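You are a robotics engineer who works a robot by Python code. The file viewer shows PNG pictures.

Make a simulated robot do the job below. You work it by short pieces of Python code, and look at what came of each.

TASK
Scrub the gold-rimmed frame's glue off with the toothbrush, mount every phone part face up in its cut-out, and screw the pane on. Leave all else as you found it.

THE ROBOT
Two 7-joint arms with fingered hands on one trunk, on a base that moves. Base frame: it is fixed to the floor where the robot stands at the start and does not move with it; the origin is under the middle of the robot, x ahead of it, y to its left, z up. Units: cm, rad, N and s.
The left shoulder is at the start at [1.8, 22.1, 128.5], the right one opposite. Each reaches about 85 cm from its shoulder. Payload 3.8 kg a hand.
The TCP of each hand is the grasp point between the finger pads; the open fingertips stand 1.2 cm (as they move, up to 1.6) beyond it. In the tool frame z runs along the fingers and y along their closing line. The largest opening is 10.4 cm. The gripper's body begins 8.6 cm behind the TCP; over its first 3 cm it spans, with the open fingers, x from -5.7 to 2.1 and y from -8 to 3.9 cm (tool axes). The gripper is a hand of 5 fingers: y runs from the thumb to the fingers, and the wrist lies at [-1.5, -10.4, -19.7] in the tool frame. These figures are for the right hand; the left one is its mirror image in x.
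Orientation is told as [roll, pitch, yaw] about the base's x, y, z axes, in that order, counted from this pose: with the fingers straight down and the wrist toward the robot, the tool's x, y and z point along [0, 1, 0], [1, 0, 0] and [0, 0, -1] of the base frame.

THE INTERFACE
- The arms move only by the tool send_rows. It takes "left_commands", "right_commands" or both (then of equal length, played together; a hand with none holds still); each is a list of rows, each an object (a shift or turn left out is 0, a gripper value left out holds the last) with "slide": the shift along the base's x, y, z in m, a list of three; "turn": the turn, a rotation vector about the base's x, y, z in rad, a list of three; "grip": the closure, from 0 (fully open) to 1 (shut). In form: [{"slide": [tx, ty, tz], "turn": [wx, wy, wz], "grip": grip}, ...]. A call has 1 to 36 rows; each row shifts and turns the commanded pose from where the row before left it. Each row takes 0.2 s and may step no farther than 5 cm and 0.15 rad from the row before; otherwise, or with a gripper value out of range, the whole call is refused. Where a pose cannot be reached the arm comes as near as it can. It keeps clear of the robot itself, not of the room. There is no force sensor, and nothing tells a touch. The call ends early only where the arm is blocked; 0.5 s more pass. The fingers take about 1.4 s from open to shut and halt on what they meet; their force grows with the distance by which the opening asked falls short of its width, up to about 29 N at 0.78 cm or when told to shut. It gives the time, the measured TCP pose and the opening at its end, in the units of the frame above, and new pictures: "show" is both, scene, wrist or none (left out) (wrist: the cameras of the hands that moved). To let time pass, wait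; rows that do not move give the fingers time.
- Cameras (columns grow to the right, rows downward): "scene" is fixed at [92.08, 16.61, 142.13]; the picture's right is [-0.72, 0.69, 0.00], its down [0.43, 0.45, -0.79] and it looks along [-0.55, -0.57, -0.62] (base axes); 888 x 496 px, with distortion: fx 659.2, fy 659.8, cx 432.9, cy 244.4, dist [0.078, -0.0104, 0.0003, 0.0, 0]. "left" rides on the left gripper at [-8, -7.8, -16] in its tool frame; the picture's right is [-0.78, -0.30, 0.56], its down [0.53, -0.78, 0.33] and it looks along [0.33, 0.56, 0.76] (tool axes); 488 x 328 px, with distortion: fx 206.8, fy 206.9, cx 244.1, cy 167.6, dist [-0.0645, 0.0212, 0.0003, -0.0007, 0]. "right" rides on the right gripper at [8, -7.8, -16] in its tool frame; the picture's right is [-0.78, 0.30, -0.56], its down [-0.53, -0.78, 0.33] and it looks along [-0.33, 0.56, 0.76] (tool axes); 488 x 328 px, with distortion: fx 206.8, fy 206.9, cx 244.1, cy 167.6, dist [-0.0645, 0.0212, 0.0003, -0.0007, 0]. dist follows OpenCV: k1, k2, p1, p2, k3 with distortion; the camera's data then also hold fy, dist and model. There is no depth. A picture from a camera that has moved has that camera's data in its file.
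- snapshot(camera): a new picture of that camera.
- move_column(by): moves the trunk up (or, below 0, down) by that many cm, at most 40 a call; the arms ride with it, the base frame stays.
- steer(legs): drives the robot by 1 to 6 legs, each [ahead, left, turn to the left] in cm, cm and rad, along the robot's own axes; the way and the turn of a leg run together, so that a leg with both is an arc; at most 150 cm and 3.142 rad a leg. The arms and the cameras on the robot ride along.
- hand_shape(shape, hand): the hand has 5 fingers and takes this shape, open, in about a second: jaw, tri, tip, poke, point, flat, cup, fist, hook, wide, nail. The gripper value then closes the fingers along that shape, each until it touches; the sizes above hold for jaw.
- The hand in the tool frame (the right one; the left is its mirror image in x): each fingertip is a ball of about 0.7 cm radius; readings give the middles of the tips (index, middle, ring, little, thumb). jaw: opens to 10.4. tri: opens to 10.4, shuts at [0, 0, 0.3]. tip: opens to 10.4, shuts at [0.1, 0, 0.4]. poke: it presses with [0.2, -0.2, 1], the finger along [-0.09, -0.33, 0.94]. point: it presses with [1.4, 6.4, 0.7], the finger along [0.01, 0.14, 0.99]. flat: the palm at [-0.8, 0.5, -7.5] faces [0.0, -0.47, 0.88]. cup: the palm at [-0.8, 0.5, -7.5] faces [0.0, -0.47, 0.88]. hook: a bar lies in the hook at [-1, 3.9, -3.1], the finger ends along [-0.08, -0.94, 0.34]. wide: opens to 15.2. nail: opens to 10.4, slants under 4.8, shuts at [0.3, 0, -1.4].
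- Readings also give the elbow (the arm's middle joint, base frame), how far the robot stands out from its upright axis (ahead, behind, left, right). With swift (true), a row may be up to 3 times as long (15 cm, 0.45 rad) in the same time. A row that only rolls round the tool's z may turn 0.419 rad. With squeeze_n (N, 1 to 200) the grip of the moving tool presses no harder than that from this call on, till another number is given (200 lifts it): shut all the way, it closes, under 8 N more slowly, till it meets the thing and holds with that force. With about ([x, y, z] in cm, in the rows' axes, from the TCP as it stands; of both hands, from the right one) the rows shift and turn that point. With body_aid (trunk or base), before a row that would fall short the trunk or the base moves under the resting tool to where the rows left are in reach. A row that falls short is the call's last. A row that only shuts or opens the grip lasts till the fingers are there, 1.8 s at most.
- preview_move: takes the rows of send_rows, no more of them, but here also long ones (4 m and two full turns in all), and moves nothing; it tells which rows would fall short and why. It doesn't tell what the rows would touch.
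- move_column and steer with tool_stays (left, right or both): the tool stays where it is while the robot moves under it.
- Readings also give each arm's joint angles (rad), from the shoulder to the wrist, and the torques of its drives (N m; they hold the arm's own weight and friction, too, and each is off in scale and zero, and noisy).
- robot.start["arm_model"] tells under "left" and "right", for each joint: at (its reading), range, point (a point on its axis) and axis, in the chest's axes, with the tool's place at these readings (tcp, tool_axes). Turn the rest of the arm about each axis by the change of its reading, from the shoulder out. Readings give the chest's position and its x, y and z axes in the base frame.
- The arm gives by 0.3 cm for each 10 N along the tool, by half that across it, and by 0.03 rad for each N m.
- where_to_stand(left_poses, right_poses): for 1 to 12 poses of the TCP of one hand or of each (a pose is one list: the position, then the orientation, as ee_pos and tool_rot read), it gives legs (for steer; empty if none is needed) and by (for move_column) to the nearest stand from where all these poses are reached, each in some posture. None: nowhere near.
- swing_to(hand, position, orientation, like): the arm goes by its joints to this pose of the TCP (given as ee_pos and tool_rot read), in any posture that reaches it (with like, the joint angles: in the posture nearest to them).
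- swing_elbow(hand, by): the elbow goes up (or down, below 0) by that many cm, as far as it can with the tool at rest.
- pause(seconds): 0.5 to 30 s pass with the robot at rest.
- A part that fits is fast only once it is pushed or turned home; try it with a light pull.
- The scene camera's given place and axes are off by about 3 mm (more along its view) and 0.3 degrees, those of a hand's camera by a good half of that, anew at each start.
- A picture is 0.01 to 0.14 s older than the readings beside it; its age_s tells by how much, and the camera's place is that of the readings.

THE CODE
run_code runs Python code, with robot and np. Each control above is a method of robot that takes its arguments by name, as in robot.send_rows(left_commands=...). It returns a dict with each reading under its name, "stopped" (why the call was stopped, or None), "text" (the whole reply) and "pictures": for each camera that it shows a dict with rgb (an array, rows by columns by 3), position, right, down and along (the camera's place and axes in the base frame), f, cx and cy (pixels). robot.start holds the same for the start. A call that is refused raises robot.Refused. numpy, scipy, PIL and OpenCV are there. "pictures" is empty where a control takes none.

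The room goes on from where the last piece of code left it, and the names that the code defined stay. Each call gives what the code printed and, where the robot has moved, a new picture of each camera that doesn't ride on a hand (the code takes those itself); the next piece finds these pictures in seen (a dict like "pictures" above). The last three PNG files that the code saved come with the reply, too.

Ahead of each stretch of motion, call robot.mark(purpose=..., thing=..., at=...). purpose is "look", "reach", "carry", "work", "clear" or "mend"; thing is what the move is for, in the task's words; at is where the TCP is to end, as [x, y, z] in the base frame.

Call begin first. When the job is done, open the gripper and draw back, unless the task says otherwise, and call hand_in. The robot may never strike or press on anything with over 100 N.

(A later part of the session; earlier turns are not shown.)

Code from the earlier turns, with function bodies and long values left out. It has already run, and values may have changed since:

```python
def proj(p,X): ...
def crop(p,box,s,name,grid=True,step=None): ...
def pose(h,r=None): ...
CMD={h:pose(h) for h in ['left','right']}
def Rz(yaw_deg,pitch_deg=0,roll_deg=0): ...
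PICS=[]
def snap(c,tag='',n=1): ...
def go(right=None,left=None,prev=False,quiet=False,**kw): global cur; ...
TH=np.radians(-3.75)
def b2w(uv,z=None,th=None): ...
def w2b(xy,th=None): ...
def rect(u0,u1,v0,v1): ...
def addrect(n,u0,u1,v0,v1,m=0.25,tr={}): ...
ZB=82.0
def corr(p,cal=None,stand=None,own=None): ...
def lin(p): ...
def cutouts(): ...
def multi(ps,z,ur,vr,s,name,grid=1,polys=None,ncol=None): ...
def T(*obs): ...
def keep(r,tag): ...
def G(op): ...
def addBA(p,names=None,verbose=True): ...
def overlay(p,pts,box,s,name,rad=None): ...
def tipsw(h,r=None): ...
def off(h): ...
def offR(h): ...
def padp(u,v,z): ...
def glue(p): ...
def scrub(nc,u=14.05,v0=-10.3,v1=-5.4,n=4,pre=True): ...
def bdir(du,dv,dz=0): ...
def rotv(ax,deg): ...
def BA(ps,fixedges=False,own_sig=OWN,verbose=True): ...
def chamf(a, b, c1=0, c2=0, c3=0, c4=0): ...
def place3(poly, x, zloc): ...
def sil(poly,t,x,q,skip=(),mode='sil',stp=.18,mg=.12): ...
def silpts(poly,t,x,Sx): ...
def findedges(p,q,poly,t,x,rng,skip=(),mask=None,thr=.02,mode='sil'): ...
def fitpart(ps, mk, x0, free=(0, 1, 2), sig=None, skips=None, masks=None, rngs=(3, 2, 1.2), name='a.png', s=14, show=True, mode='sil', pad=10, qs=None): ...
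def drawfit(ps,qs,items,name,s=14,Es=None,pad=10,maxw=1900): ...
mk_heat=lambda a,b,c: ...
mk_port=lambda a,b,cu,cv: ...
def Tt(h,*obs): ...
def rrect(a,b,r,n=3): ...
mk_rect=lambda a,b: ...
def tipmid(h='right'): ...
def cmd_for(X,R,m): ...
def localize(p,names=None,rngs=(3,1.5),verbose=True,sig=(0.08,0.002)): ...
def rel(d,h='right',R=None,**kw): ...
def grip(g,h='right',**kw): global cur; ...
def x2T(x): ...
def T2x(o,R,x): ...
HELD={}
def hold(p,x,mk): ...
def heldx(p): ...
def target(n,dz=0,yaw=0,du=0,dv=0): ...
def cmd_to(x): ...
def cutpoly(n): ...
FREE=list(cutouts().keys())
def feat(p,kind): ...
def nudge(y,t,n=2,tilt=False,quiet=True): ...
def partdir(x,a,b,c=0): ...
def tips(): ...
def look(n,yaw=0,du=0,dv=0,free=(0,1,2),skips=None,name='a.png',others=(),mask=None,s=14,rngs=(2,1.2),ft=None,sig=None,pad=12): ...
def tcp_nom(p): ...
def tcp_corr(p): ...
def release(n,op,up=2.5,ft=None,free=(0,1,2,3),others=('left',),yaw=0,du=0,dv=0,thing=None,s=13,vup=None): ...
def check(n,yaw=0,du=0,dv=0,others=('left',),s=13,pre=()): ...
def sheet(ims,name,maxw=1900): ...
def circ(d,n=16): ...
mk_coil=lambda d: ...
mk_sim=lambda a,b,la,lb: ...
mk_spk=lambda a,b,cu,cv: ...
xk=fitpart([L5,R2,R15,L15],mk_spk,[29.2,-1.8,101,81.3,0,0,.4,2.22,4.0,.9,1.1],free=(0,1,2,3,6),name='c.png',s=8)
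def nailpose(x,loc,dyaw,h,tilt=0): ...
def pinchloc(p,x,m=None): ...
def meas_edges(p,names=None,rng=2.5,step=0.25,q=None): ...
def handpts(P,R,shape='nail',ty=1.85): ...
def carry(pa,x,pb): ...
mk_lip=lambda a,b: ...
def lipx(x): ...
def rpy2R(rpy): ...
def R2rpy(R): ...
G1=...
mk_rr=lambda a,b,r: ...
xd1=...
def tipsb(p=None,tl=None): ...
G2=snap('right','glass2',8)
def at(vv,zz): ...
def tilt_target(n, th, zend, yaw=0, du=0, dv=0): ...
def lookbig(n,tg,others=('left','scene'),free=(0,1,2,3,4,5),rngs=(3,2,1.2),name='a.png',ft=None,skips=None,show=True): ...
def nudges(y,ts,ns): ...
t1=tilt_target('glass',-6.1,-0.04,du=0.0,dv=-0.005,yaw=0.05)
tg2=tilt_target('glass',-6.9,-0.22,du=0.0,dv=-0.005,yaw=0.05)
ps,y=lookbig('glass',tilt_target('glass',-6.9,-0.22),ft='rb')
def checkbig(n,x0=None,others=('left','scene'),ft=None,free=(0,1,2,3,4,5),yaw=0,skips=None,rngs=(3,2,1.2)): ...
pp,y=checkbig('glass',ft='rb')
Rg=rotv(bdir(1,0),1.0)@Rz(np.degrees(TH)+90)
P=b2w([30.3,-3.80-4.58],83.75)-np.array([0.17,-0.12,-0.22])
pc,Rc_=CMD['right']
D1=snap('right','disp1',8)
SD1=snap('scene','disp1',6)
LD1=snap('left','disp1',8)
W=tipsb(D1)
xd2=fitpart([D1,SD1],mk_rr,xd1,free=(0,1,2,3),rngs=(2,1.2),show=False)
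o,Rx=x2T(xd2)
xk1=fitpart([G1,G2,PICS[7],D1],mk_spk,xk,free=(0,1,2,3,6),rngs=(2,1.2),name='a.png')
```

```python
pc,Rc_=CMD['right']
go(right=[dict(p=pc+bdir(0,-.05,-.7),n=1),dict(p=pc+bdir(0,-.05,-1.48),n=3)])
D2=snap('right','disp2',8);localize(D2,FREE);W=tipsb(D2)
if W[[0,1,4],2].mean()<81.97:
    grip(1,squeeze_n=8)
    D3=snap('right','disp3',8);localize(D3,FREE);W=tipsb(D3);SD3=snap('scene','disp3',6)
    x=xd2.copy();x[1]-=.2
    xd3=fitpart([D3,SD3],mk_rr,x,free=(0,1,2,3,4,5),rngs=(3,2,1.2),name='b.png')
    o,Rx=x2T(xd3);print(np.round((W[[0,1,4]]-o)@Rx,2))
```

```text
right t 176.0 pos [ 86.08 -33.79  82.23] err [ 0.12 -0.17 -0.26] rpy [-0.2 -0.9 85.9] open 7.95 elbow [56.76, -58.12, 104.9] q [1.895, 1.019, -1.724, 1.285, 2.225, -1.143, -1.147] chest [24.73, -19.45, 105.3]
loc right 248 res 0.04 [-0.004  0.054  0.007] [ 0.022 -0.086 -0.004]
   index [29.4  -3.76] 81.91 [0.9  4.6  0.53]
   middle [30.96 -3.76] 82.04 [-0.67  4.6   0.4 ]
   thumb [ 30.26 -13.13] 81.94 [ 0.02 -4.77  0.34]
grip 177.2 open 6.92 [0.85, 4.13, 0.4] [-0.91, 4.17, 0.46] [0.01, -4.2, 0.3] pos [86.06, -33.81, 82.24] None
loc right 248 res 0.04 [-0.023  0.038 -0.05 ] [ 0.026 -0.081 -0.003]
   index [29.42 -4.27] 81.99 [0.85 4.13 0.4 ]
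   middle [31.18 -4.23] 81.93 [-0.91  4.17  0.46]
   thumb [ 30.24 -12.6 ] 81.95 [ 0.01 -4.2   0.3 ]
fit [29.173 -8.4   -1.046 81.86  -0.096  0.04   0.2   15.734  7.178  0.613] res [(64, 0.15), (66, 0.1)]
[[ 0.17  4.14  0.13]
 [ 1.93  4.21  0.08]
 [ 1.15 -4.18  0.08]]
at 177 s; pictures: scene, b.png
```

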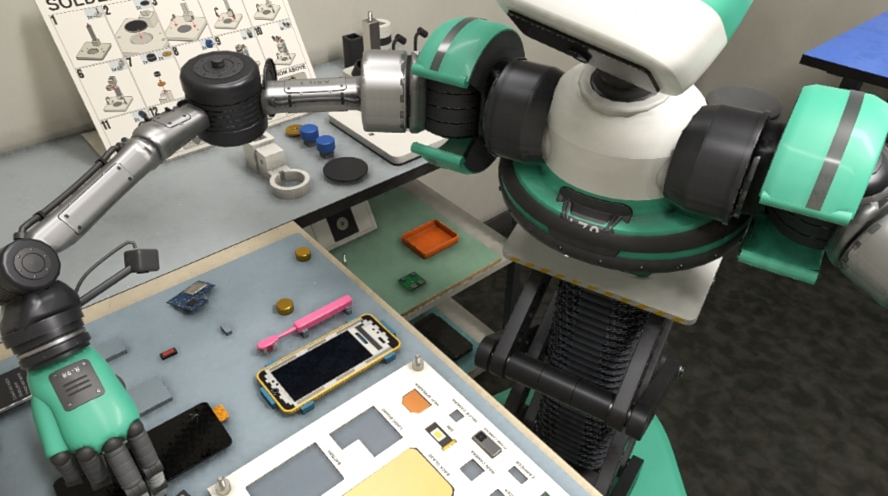

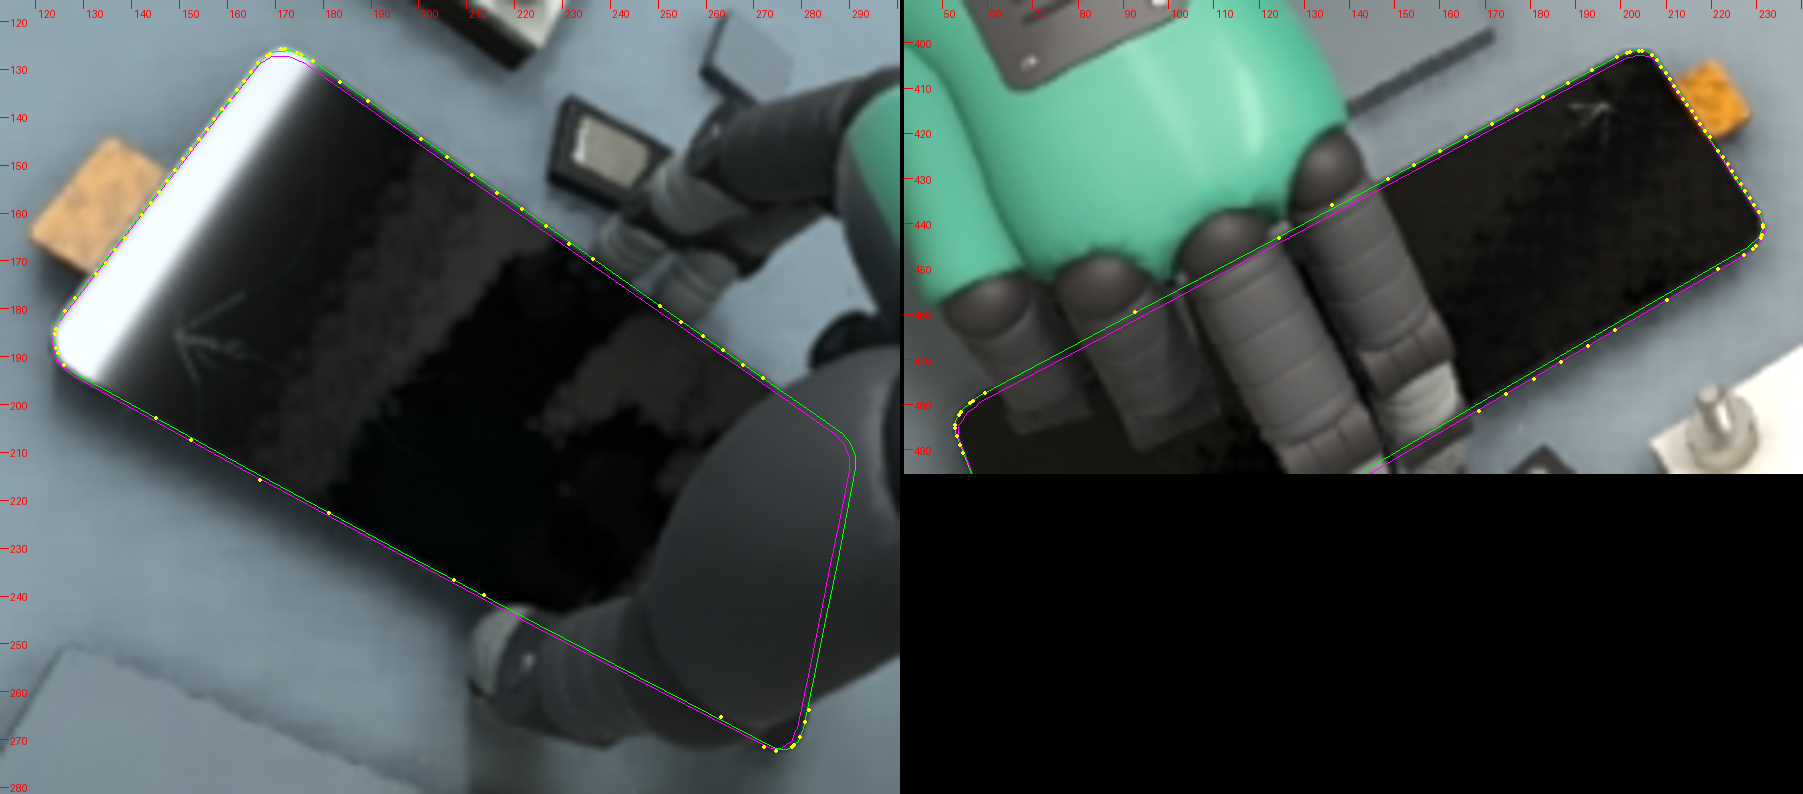

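```python
hold(D3,xd3,mk_rr)
o,Rx=x2T(xd3);xt=np.r_[w2b(o+Rx@[-8.42,-1.0,0]),xd3[2],81.87,0,0,.05,1.1,2.2]
xt=fitpart([feat(D3,'rb'),feat(SD3,'rb')],mk_rect,xt,free=(0,1,3,7,8),rngs=(3,2,1.2),name='a.png');print('tab in part',Rx.T@(x2T(xt)[0]-o))
Pt,Rt=cmd_to(tilt_target('display',-5,-0.1))
robot.mark(purpose='carry',thing='display',at=list(map(float,Pt)))
pc,Rc_=CMD['right']
go(right=[dict(p=pc+[0,0,.3],n=1),dict(p=pc+[0,0,1.2],n=2)])
D4=snap('right','disp4',8);localize(D4,FREE);SD4=snap('scene','disp4',8)
W=tipsb(D4)
x=heldx(D4);print(np.round(x,3))
xd4=fitpart([D4,SD4],mk_rr,x,free=(0,1,2,3,4,5),rngs=(4,3,2,1.2),show=True,name='b.png')
o,Rx=x2T(xd4);print(np.round((W[[0,1,4]]-o)@Rx,2))
```

```text
in tool [ 1.088 -0.005  0.455]
fit [20.687 -9.249 -1.046 81.857  0.     0.     0.05   1.1    2.214] res [(24, 0.11), (20, 0.17)]
tab in part [-8.469 -1.004 -0.011]
right t 178.2 pos [ 86.13 -33.9   83.48] err [ 0.17 -0.28 -0.21] rpy [-0.3 -0.9 85.8] open 6.85 elbow [56.56, -58.32, 105.24] q [1.911, 1.023, -1.712, 1.286, 2.218, -1.164, -1.131] chest [24.7, -19.46, 105.31]
loc right 269 res 0.04 [-0.117  0.052  0.027] [ 0.029  0.04  -0.038]
   index [29.35 -4.34] 83.2 [0.93 4.1  0.33]
   middle [31.19 -4.27] 83.08 [-0.91  4.17  0.46]
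   thumb [ 30.25 -12.64] 83.1 [ 0.01 -4.2   0.3 ]
[29.182 -8.442 -1.063 83.008 -0.091  0.013  0.2   15.734  7.178  0.613]
fit [29.172 -8.41  -0.906 82.971 -1.043 -0.812  0.2   15.734  7.178  0.613] res [(59, 0.16), (58, 0.09)]
[[ 0.11  4.07  0.31]
 [ 1.95  4.17  0.16]
 [ 1.15 -4.21  0.03]]
at 178 s; pictures: scene, a.png, b.png
```

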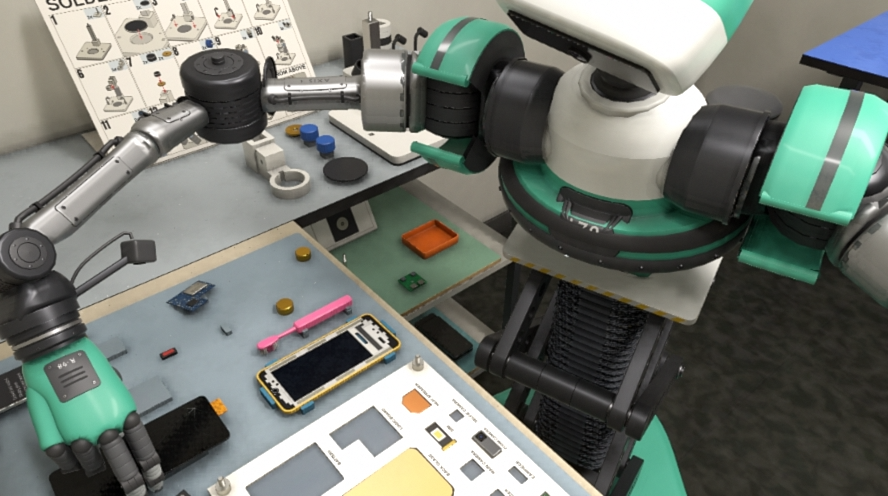

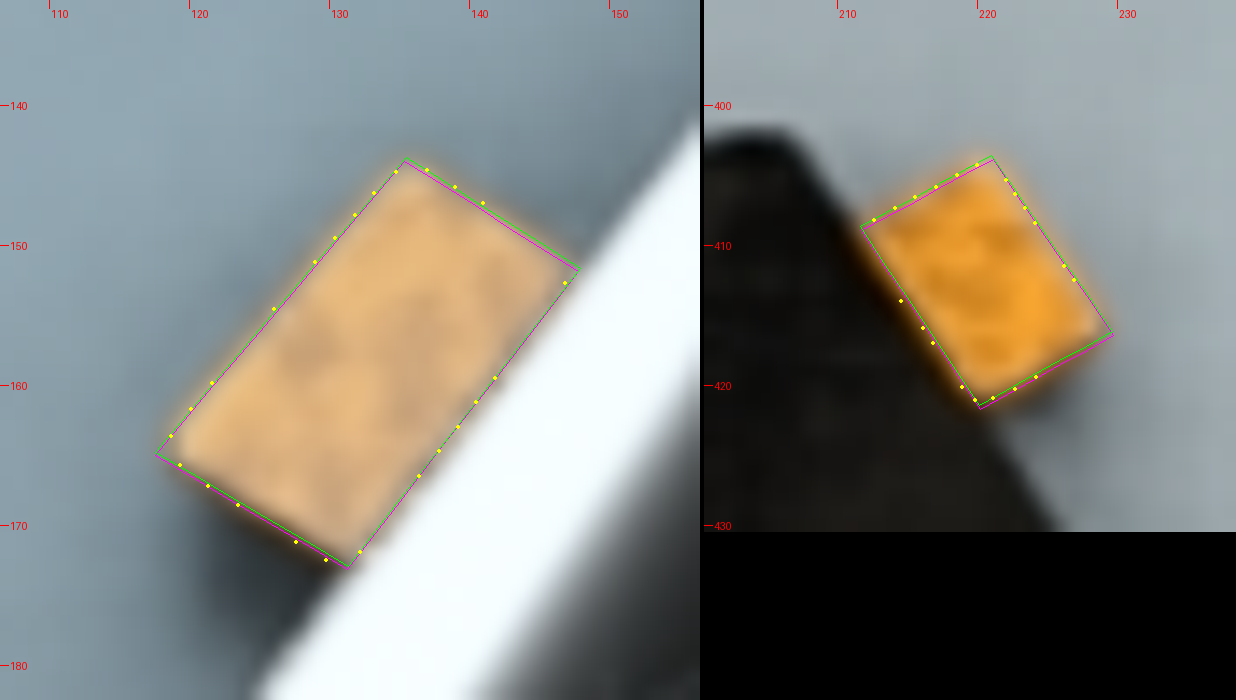

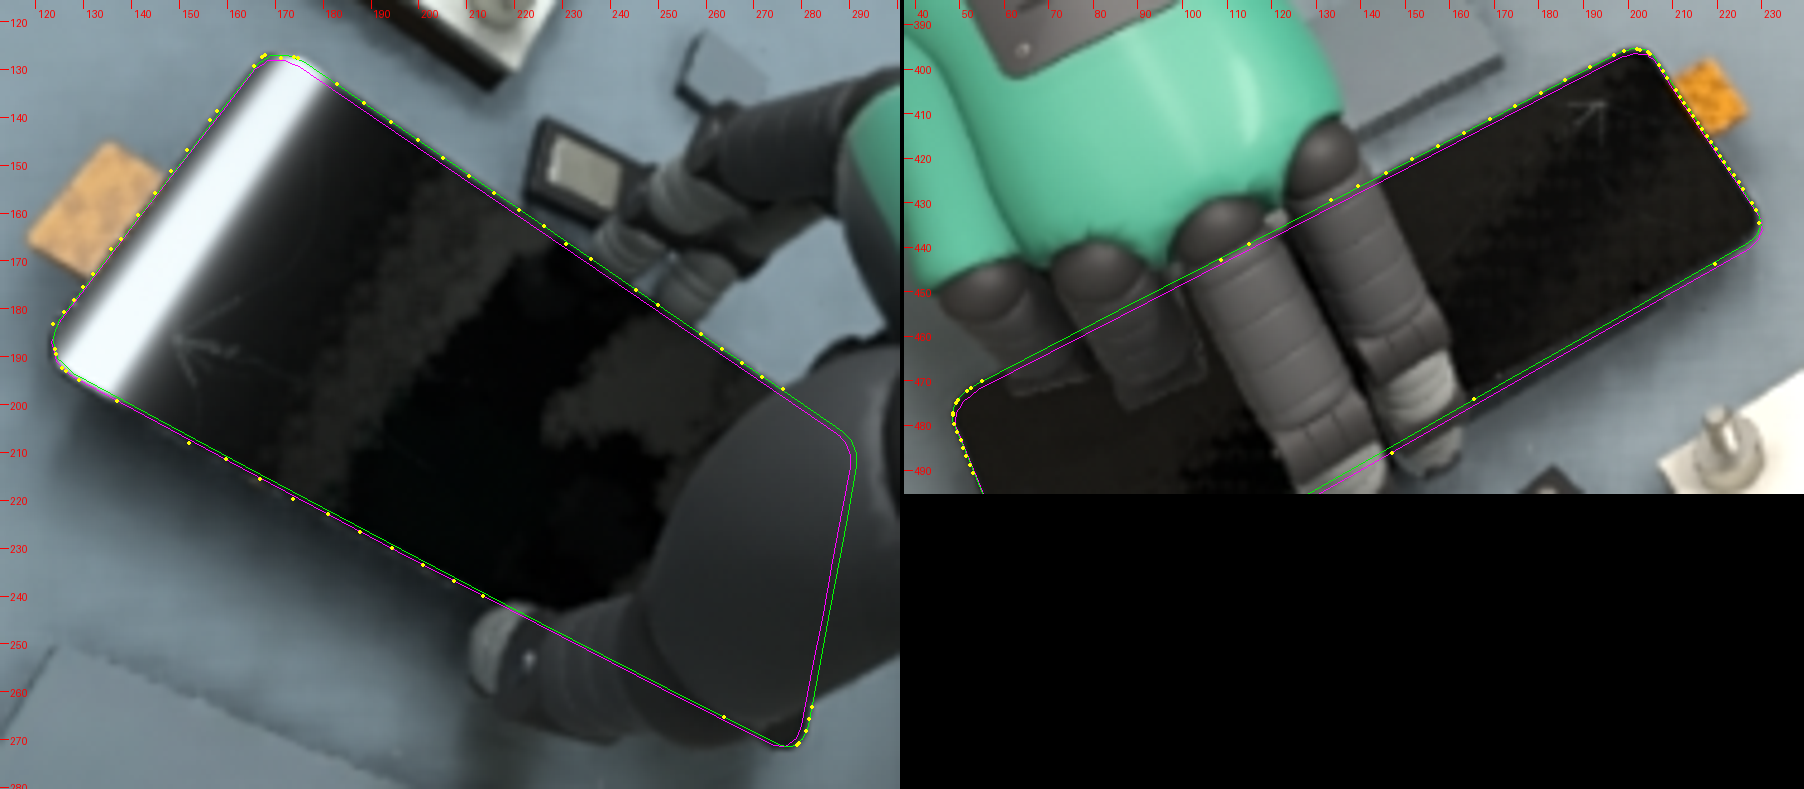

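```python
def mk_disp(a,b,r):
    P=rrect(a,b,r)
    return np.r_[P,[(-a/2,.10),(-a/2-1.12,.10),(-a/2-1.12,-2.10),(-a/2,-2.10)]]
x=heldx(D4);x[4]=-.4;x[5]=-.8;x[3]=82.985
hold(D4,x,mk_disp)
tg=tilt_target('display',-5.0,0.65,du=.02)
Pt,Rt=cmd_to(tg)
tm=tilt_target('display',-2.0,3.0);Pm,Rm=cmd_to(tm)
pc,Rc_=CMD['right']
wps=[dict(p=pc+[0,0,1.6],n=1),dict(p=pc+bdir(-.8,1.2,3.1),n=1),dict(p=Pm+bdir(1.5,-4,.3),R=Rm,v=3.5),dict(p=Pm+bdir(.3,-.8,-.2),n=2),dict(p=Pt,R=Rt,n=4)]
r=go(right=wps,prev=True)
if 'every row' in r['text']:
    go(right=wps)
    ps,y=lookbig('display',tg,others=('left',));W=tipsb(ps[0])
```

```text
in tool [ 1.088 -0.005  0.478]
preview 18 every row is in reach
right fingertips at the last pose, as now bent (base frame): [[73.9, 8.4, 83.9], [75.7, 8.3, 84.1], [76.5, 3.4, 90.9], [77.6, 3.2, 91.6], [74.4, 0.0, 84.0]]
right t 182.5 pos [74.68  4.24 84.31] err [ 0.26 -0.06 -0.15] rpy [-4.5 -1.2 86.9] open 6.84 elbow [62.63, -37.18, 108.93] q [2.032, 0.253, -1.841, 1.354, 1.895, -0.731, -0.283] chest [24.6, -19.47, 105.35]
loc right 136 res 0.07 [-0.042 -0.098 -0.014] [ 0.197 -0.062  0.032]
loc left 443 res 0.08 [-0.006  0.041 -0.09 ] [ 0.083  0.016 -0.036]
carried [14.972 28.608 -0.186 83.64   0.128 -5.182]
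fit [14.953 28.64  -0.034 83.585 -1.469 -7.5    0.2   15.734  7.178  0.613] res [(69, 0.08), (103, 0.14)]
corner error (u,v) [[-0.12, 0.07], [-0.2, 0.06], [-0.17, 0.06], [-0.1, 0.07]] height [0.24 2.29 2.11 0.05]
   index [15.05 32.71] 83.9 [0.93 4.1  0.33]
   middle [16.88 32.65] 83.99 [-0.9   4.01  0.39]
   thumb [16.1  24.43] 83.8 [ 0.01 -4.2   0.3 ]
at 182 s; pictures: scene, a.png
```

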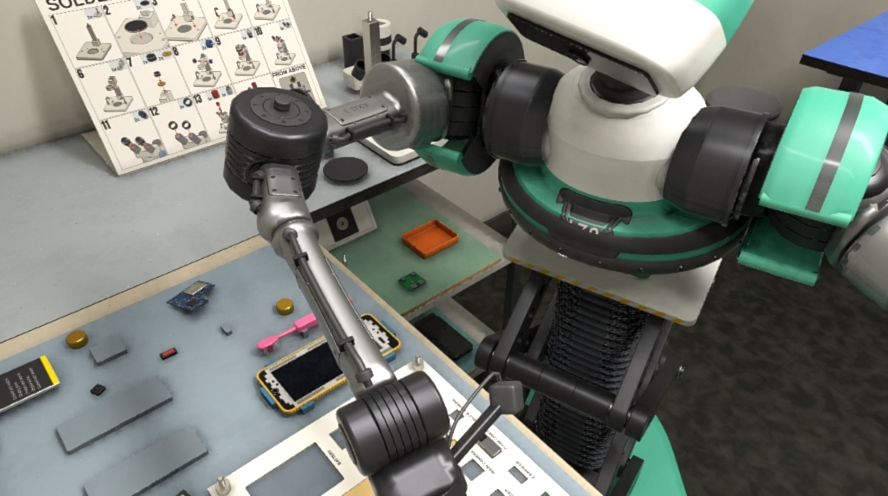

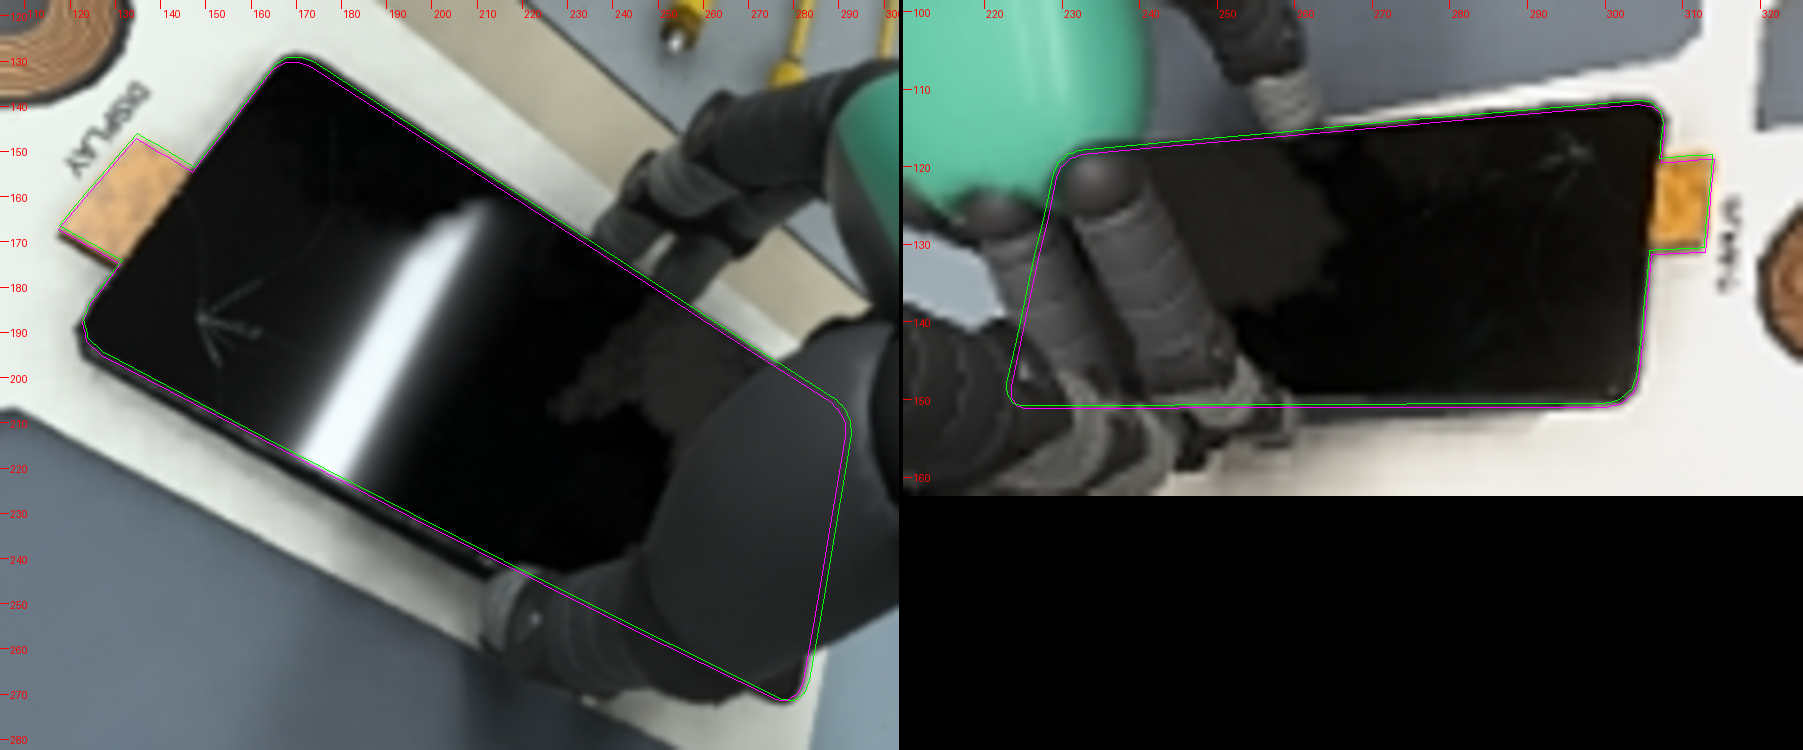

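```python
nm=[k for k in FREE if k!='display']+['board']
for q in ps: localize(q,nm)
y=fitpart(ps,mk_disp,y,free=(0,1,2,3,4,5),rngs=(1.5,1.2),show=False)
FREE.append('board')
hold(ps[0],y,mk_disp)
t1=tilt_target('display',-6.3,0.2,du=0.02);t1[4]=-.6
tg2=tilt_target('display',-5.0,-0.09,du=0.02)
nudges(y,[t1,tg2],[1,3])
ps,y=lookbig('display',tilt_target('display',-5.0,-0.09),others=('left',));W=tipsb(ps[0])
```

```text
loc right 136 res 0.07 [-0.042 -0.098 -0.014] [ 0.197 -0.062  0.032]
loc left 443 res 0.08 [-0.006  0.041 -0.09 ] [ 0.083  0.016 -0.036]
fit [14.953 28.641 -0.049 83.587 -1.512 -7.472  0.2   15.734  7.178  0.613] res [(71, 0.1), (102, 0.13)]
in tool [1.111 0.026 0.531]
loc right 131 res 0.06 [-0.109 -0.009 -0.04 ] [-0.033 -0.089 -0.038]
loc left 448 res 0.08 [ 0.001  0.054 -0.096] [ 0.08   0.018 -0.031]
carried [15.086 28.619  0.177 83.112 -0.086 -5.186]
fit [15.037 28.537 -0.236 83.132  1.868 -5.03   0.2   15.734  7.178  0.613] res [(73, 0.16), (86, 0.14)]
corner error (u,v) [[-0.05, -0.0], [-0.05, -0.07], [-0.04, -0.07], [-0.04, -0.0]] height [-0.09  1.29  1.53  0.15]
   index [15.17 32.68] 83.52 [0.93 4.1  0.33]
   middle [17.01 32.63] 83.54 [-0.9   4.01  0.39]
   thumb [16.16 24.37] 83.19 [ 0.11 -4.23  0.28]
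at 184 s; pictures: scene, a.png
```

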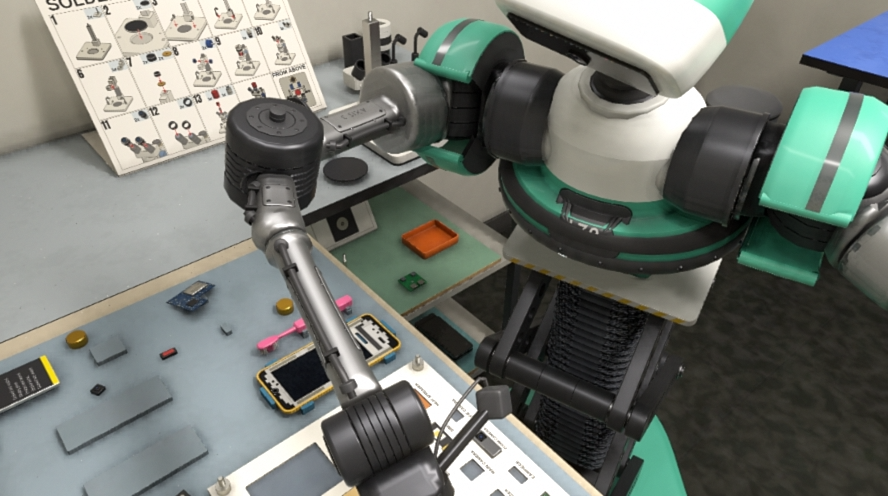

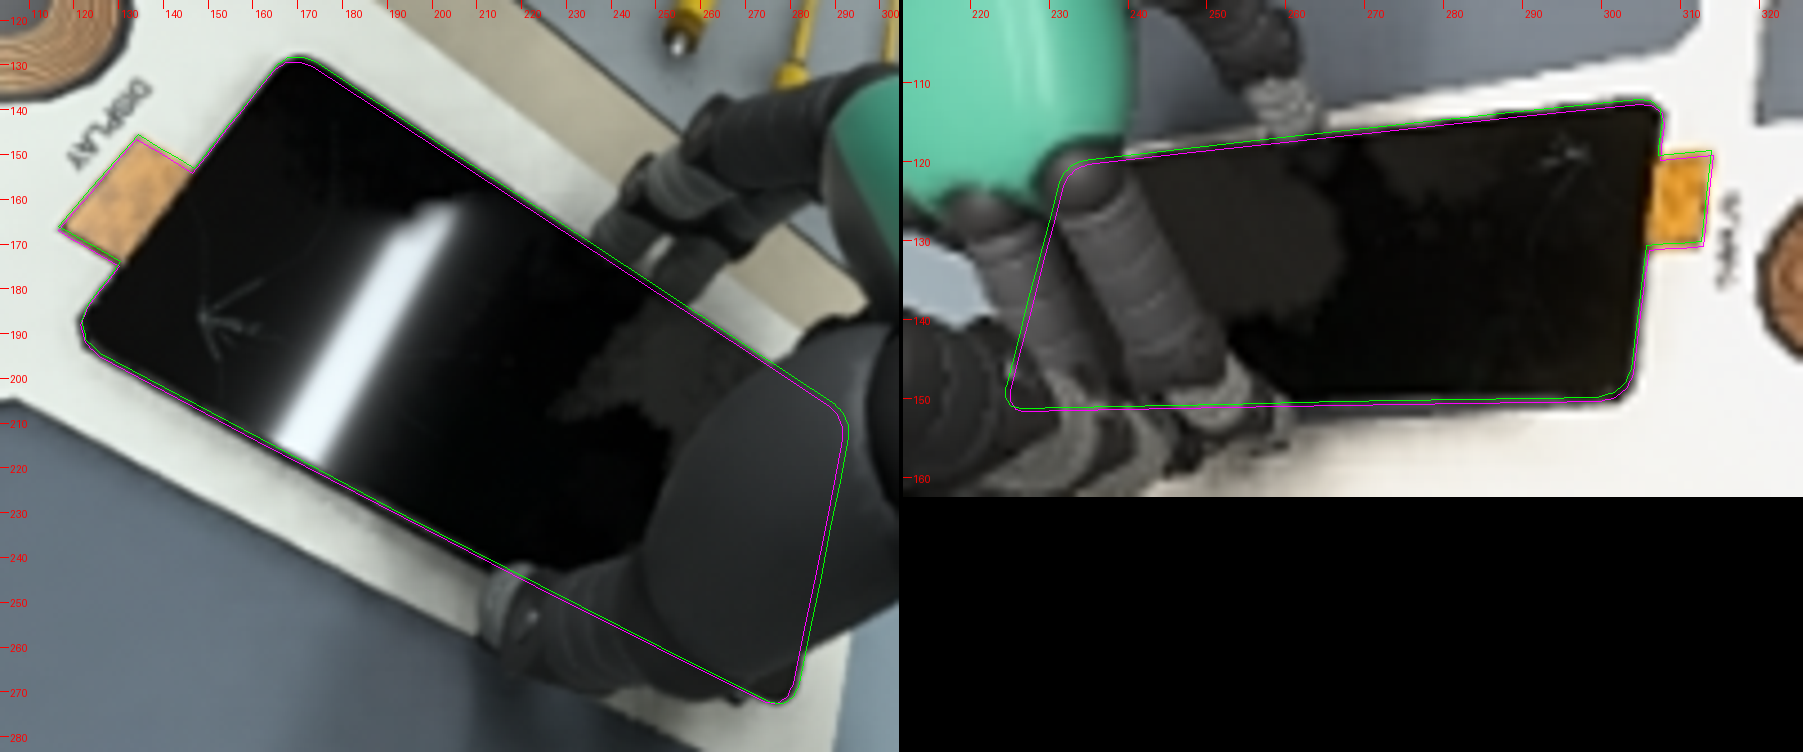

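```python
def tabfit(ps,y,name='a.png',free=(0,1,3)):
    o,Rx=x2T(y);X=o+Rx@[-8.469,-1.004,0];x=np.r_[w2b(X),y[2],X[2],y[4],y[5],.05,1.1,2.214]
    print('pred',np.round(x[:4],3),'target',15.11-8.469,28.572-1.004)
    return fitpart([feat(q,'rb') for q in ps],mk_rect,x,free=free,rngs=(2,1.2),name=name,s=22)
xt2=tabfit(ps,y)
multi([PICS[70],PICS[73],LD1,ps[0],ps[1]],ZB,(5.2,8.4),(25.6,29.6),90,'b.png',polys=[[(6.072,26.403),(7.173,26.403),(7.173,28.728),(6.072,28.728)]],ncol=5)
```

```text
pred [ 6.599 27.568 -0.236 82.357] target 6.641 27.567999999999998
fit [ 6.654 27.569 -0.236 82.481  1.868 -5.03   0.05   1.1    2.214] res [(23, 0.08), (29, 0.11)]
at 184 s; pictures: a.png, b.png
```

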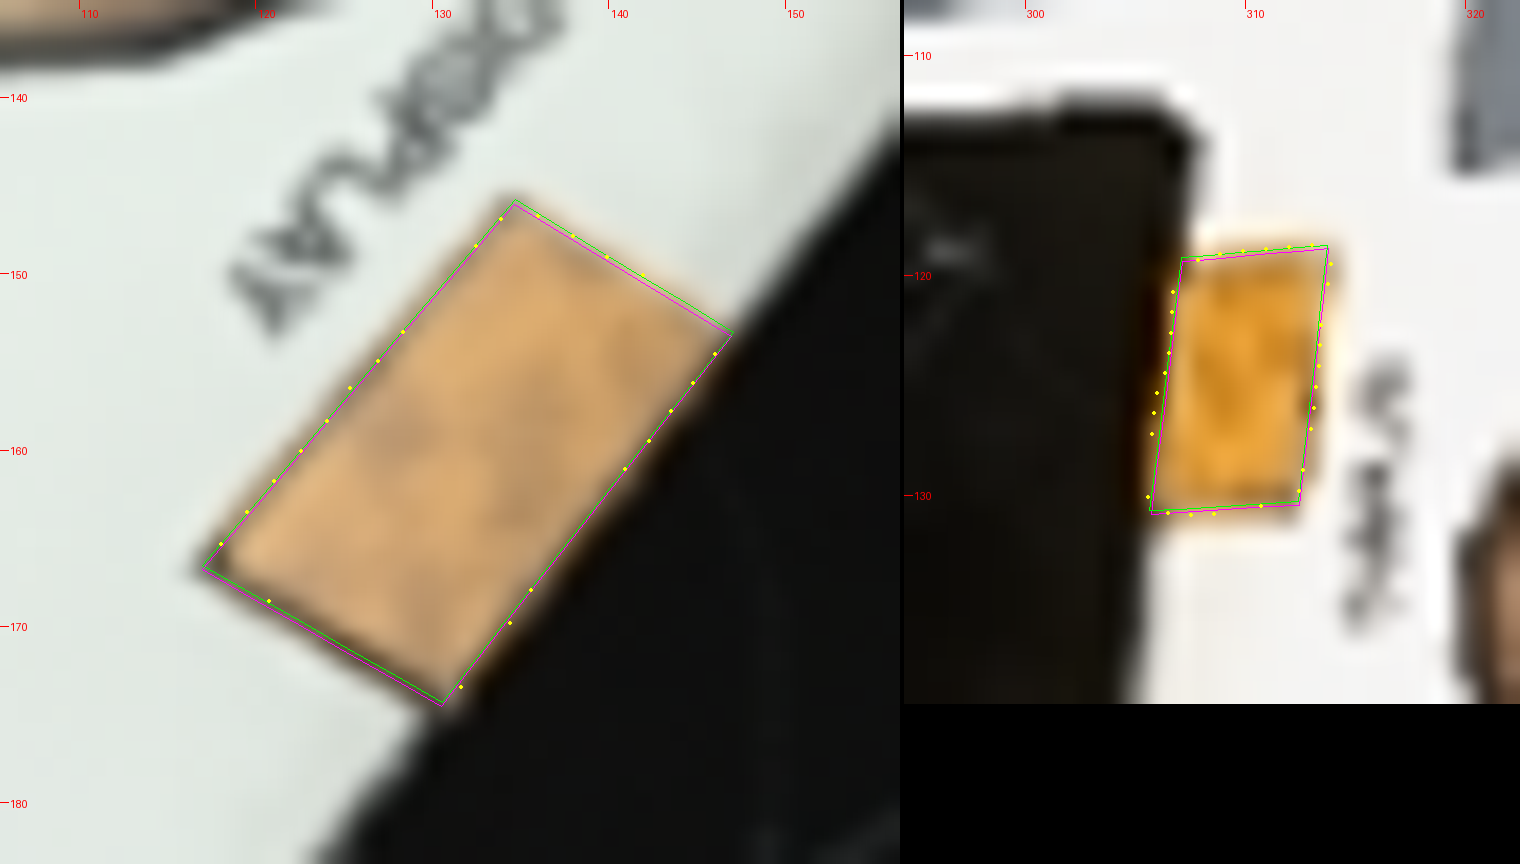

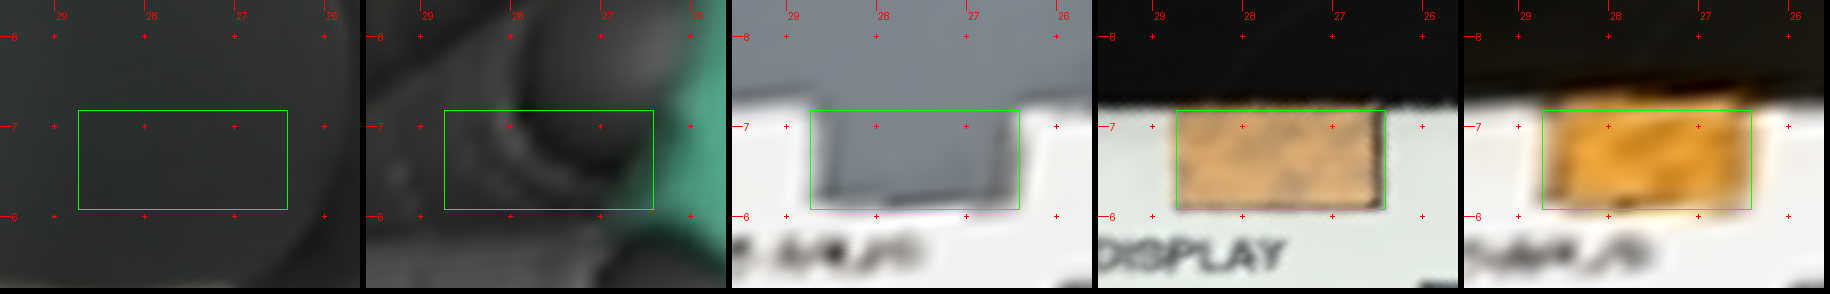

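```python
lk=[p for p in PICS if p['cam']=='right' and p['tag'] in('disp3','disp4','look display')]
sv=dict(HELD)
hold(D3,xd3,mk_disp)
for p in lk:
    a=p['rgb'].astype(float);g=np.clip(a[...,0]-a[...,2]-15,0,50)[138:182,108:155];yy,xx=np.mgrid[138:182,108:155]
    x=heldx(p);o,Rx=x2T(x)
    print(p['tag'],'tab centroid',round((g*xx).sum()/g.sum(),2),round((g*yy).sum()/g.sum(),2),'as grasped',np.round(x[:6],2))
o,Rx=x2T(heldx(lk[-1]));X=o+Rx@[-8.469,-1.004,0];q=corr(lk[-1])
print('as-grasped tab',w2b(X),X[2],proj(q,X),'per 0.1 down',proj(q,X-[0,0,.1])-proj(q,X),'per .1 v',proj(q,X+bdir(0,.1))-proj(q,X),'per .1 u',proj(q,X+bdir(.1,0))-proj(q,X))
HELD.update(sv)
sheet([crop(p,(225,150,300,285),6,'/tmp/_t.bmp') for p in lk],'a.png')
sheet([crop(p,(110,120,185,205),6,'/tmp/_t.bmp') for p in lk],'b.png')
```

```text
in tool [ 1.088 -0.005  0.455]
disp3 tab centroid 132.81 158.43 as grasped [29.17 -8.4  -1.05 81.86 -0.1   0.04]
disp4 tab centroid 132.5 159.43 as grasped [29.18 -8.44 -1.06 83.01 -0.09  0.01]
look display tab centroid 132.27 160.79 as grasped [14.97 28.61 -0.18 83.66  0.44 -4.37]
look display tab centroid 132.36 160.08 as grasped [15.11 28.58  0.13 83.19  1.85 -2.08]
as-grasped tab [ 6.646 27.562] 82.847178457678 [133.428 158.109] per 0.1 down [-0.265  0.493] per .1 v [ 0.768 -0.931] per .1 u [1.174 0.749]
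at 184 s; pictures: a.png, b.png
```

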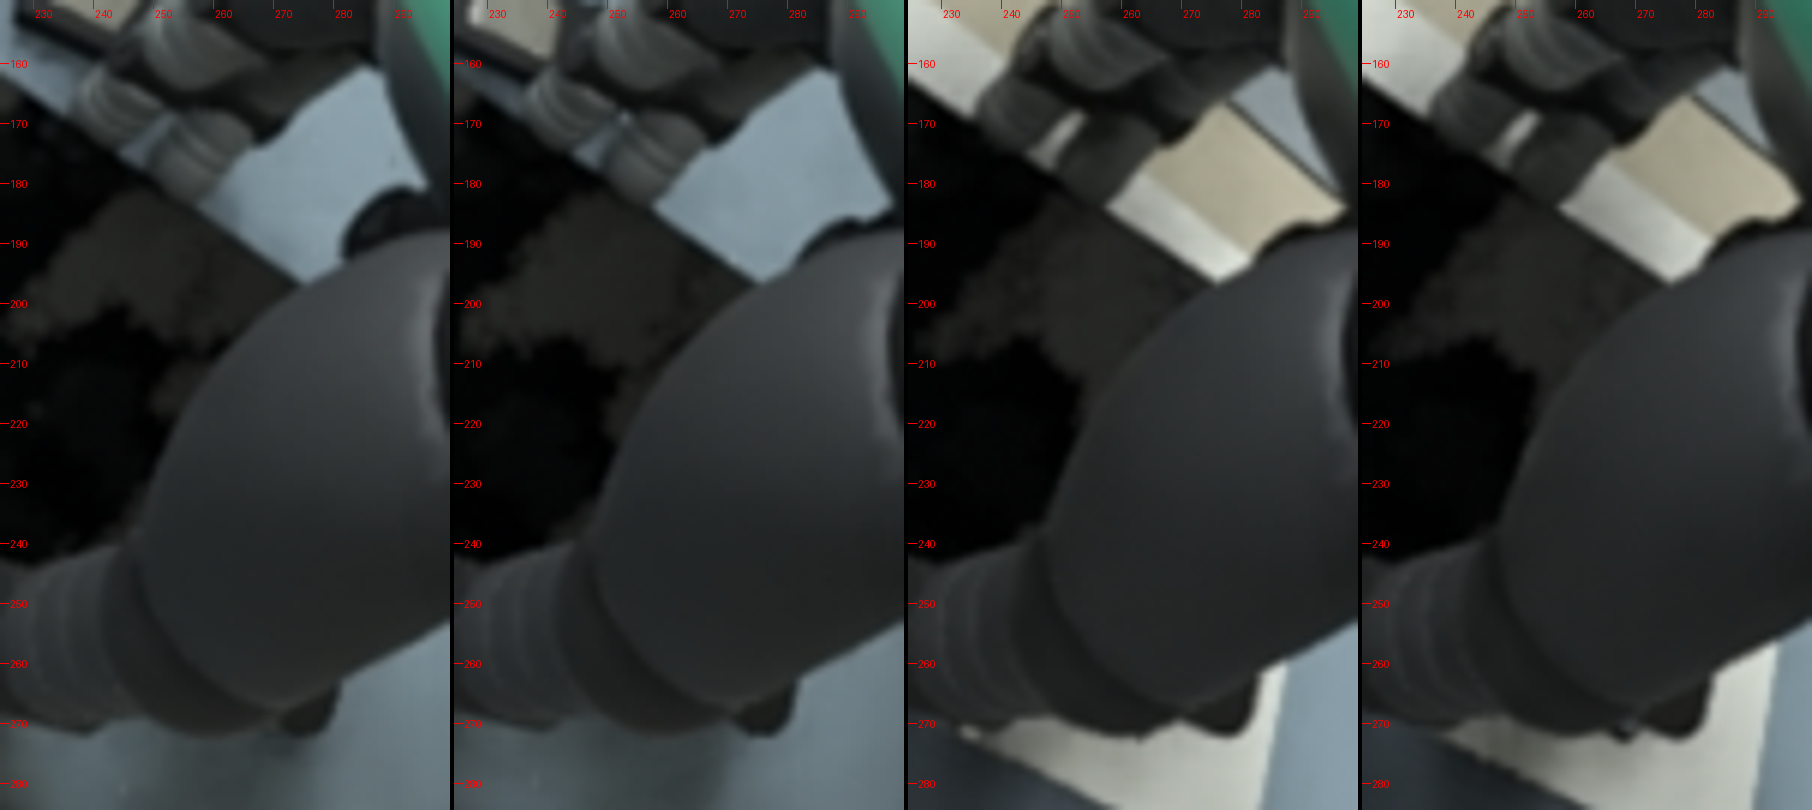

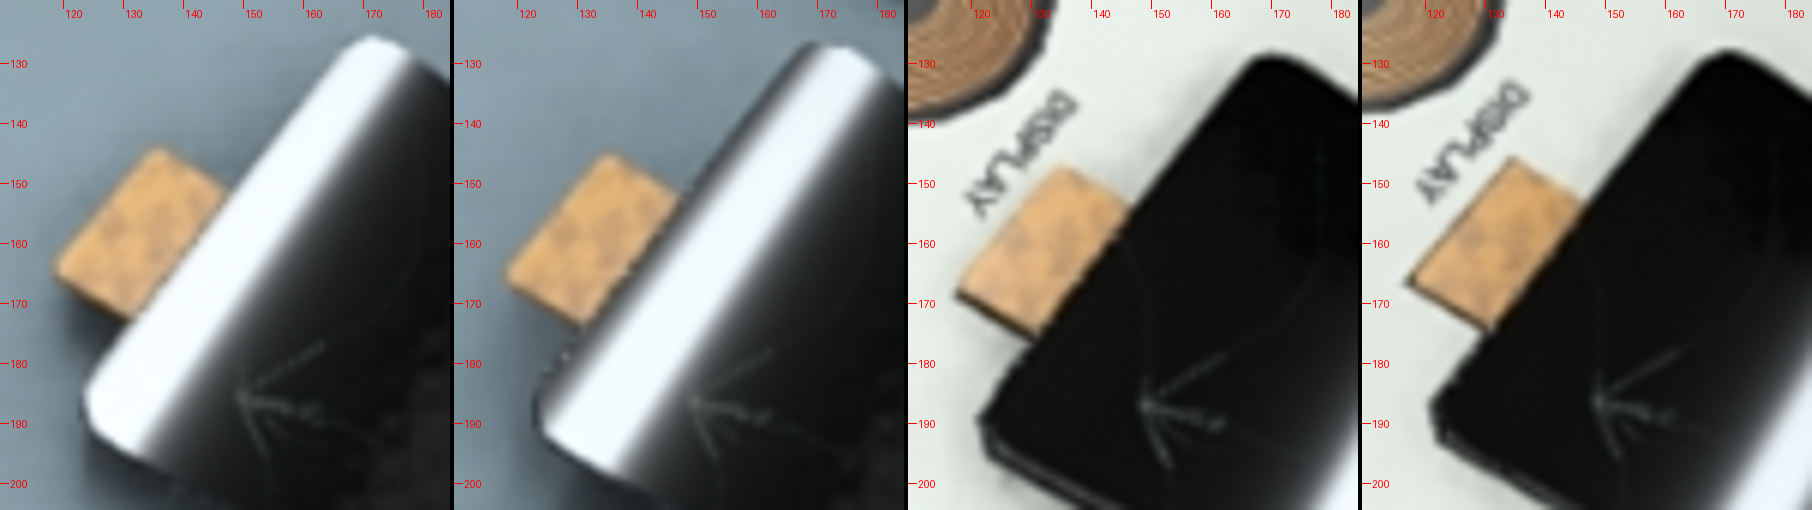

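```python
y2=y.copy();y2[:6]=[15.11,28.58,.13,83.15,1.85,-4.2]
SK={0:(0,1,2,3,15,16,17,18,19),1:(11,12,13,14,15,16,17,18,19,8,9,10)}
y2=fitpart(ps,mk_disp,y2,free=(0,1,2,5),rngs=(1.5,1.2),show=False,skips=SK,sig={0:.05,1:.05,2:.3,5:.4})
o,Rx=x2T(y2);X=o+Rx@[-8.469,-1.004,0];print('tab',w2b(X),X[2])
hold(ps[0],y2,mk_disp)
t1=tilt_target('display',-4.3,0.12,du=0.03);t1[4]=.2
tg2=tilt_target('display',-5.4,-0.12,du=0.03)
nudges(y2,[t1,tg2],[2,2])
def lookdisp():
    p=snap('right','look display',8);nm=[k for k in FREE if k!='display'];localize(p,nm);q=snap('left','look display',8);localize(q,nm);ps=[p,q]
    x=heldx(p);print('carried',np.round(x[:6],3))
    y=fitpart(ps,mk_disp,x,free=(0,1,2,5),rngs=(1.5,1.2),show=False,skips=SK,sig={0:.05,1:.05,2:.3,5:.6})
    a=p['rgb'].astype(float);g=np.clip(a[...,0]-a[...,2]-15,0,50)[138:182,108:155];yy,xx=np.mgrid[138:182,108:155]
    print('tab centroid',round((g*xx).sum()/g.sum(),2),round((g*yy).sum()/g.sum(),2))
    tabfit(ps,x);tipsb(p);return ps,y
ps,y=lookdisp()
```

```text
fit [15.085 28.543 -0.127 83.15   1.85  -4.416  0.2   15.734  7.178  0.613] res [(30, 0.05), (36, 0.19)]
tab [ 6.641 27.558] 82.4656230140448
in tool [ 1.112 -0.048  0.489]
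loc right 132 res 0.07 [-0.187 -0.064 -0.114] [ 0.175 -0.036  0.07 ]
loc left 449 res 0.08 [-0.009  0.052 -0.093] [ 0.069  0.012 -0.029]
carried [15.152 28.537 -0.068 83.01   0.163 -5.277]
fit [15.118 28.533 -0.396 83.01   0.163 -5.326  0.2   15.734  7.178  0.613] res [(26, 0.06), (43, 0.19)]
tab centroid 132.76 159.46
pred [ 6.718 27.543 -0.068 82.228] target 6.641 27.567999999999998
fit [ 6.721 27.59  -0.068 82.313  0.163 -5.277  0.05   1.1    2.214] res [(31, 0.11), (28, 0.12)]
   index [15.24 32.68] 83.26 [0.93 4.1  0.33]
   middle [17.07 32.63] 83.31 [-0.9   4.01  0.39]
   thumb [16.22 24.37] 83.19 [ 0.11 -4.23  0.28]
at 185 s; pictures: scene, a.png
```

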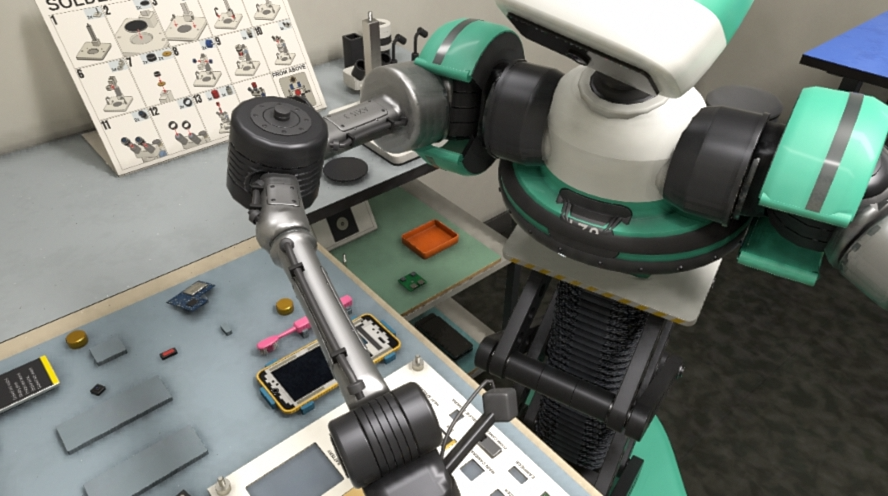

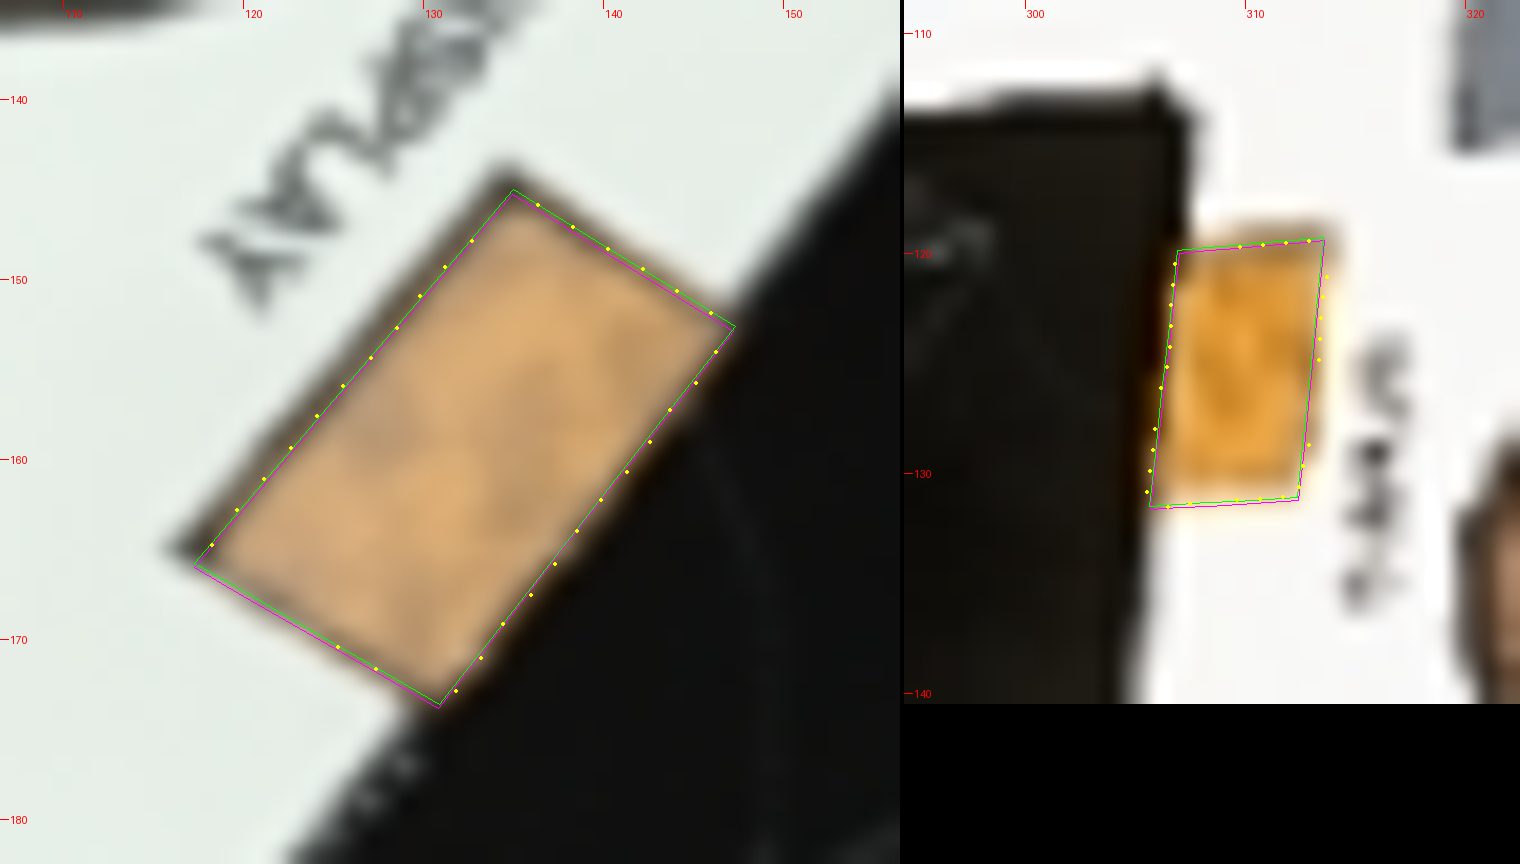

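```python
y3=y.copy();y3[:6]=[15.15,28.535,-.33,83.02,.16,-4.75]
hold(ps[0],y3,mk_disp)
t=y3.copy();t[:6]=[15.085,28.572,0,83.04,.1,-4.85]
nudges(y3,[t],[2])
ps,y=lookdisp()
```

```text
in tool [ 1.113 -0.05   0.479]
loc right 132 res 0.05 [ 0.035 -0.181 -0.077] [ 0.423  0.115 -0.208]
loc left 448 res 0.08 [-0.018  0.033 -0.083] [ 0.079  0.008 -0.033]
carried [15.099 28.525 -0.123 83.022  0.041 -4.898]
fit [15.08  28.519  0.053 83.022  0.041 -5.552  0.2   15.734  7.178  0.613] res [(26, 0.05), (45, 0.16)]
tab centroid 133.13 159.82
pred [ 6.659 27.539 -0.123 82.298] target 6.641 27.567999999999998
fit [ 6.709 27.568 -0.123 82.307  0.041 -4.898  0.05   1.1    2.214] res [(22, 0.04), (26, 0.11)]
   index [15.18 32.67] 83.26 [0.93 4.1  0.33]
   middle [17.01 32.63] 83.3 [-0.9   4.01  0.39]
   thumb [16.19 24.36] 83.2 [ 0.11 -4.23  0.28]
at 186 s; pictures: scene, a.png
```

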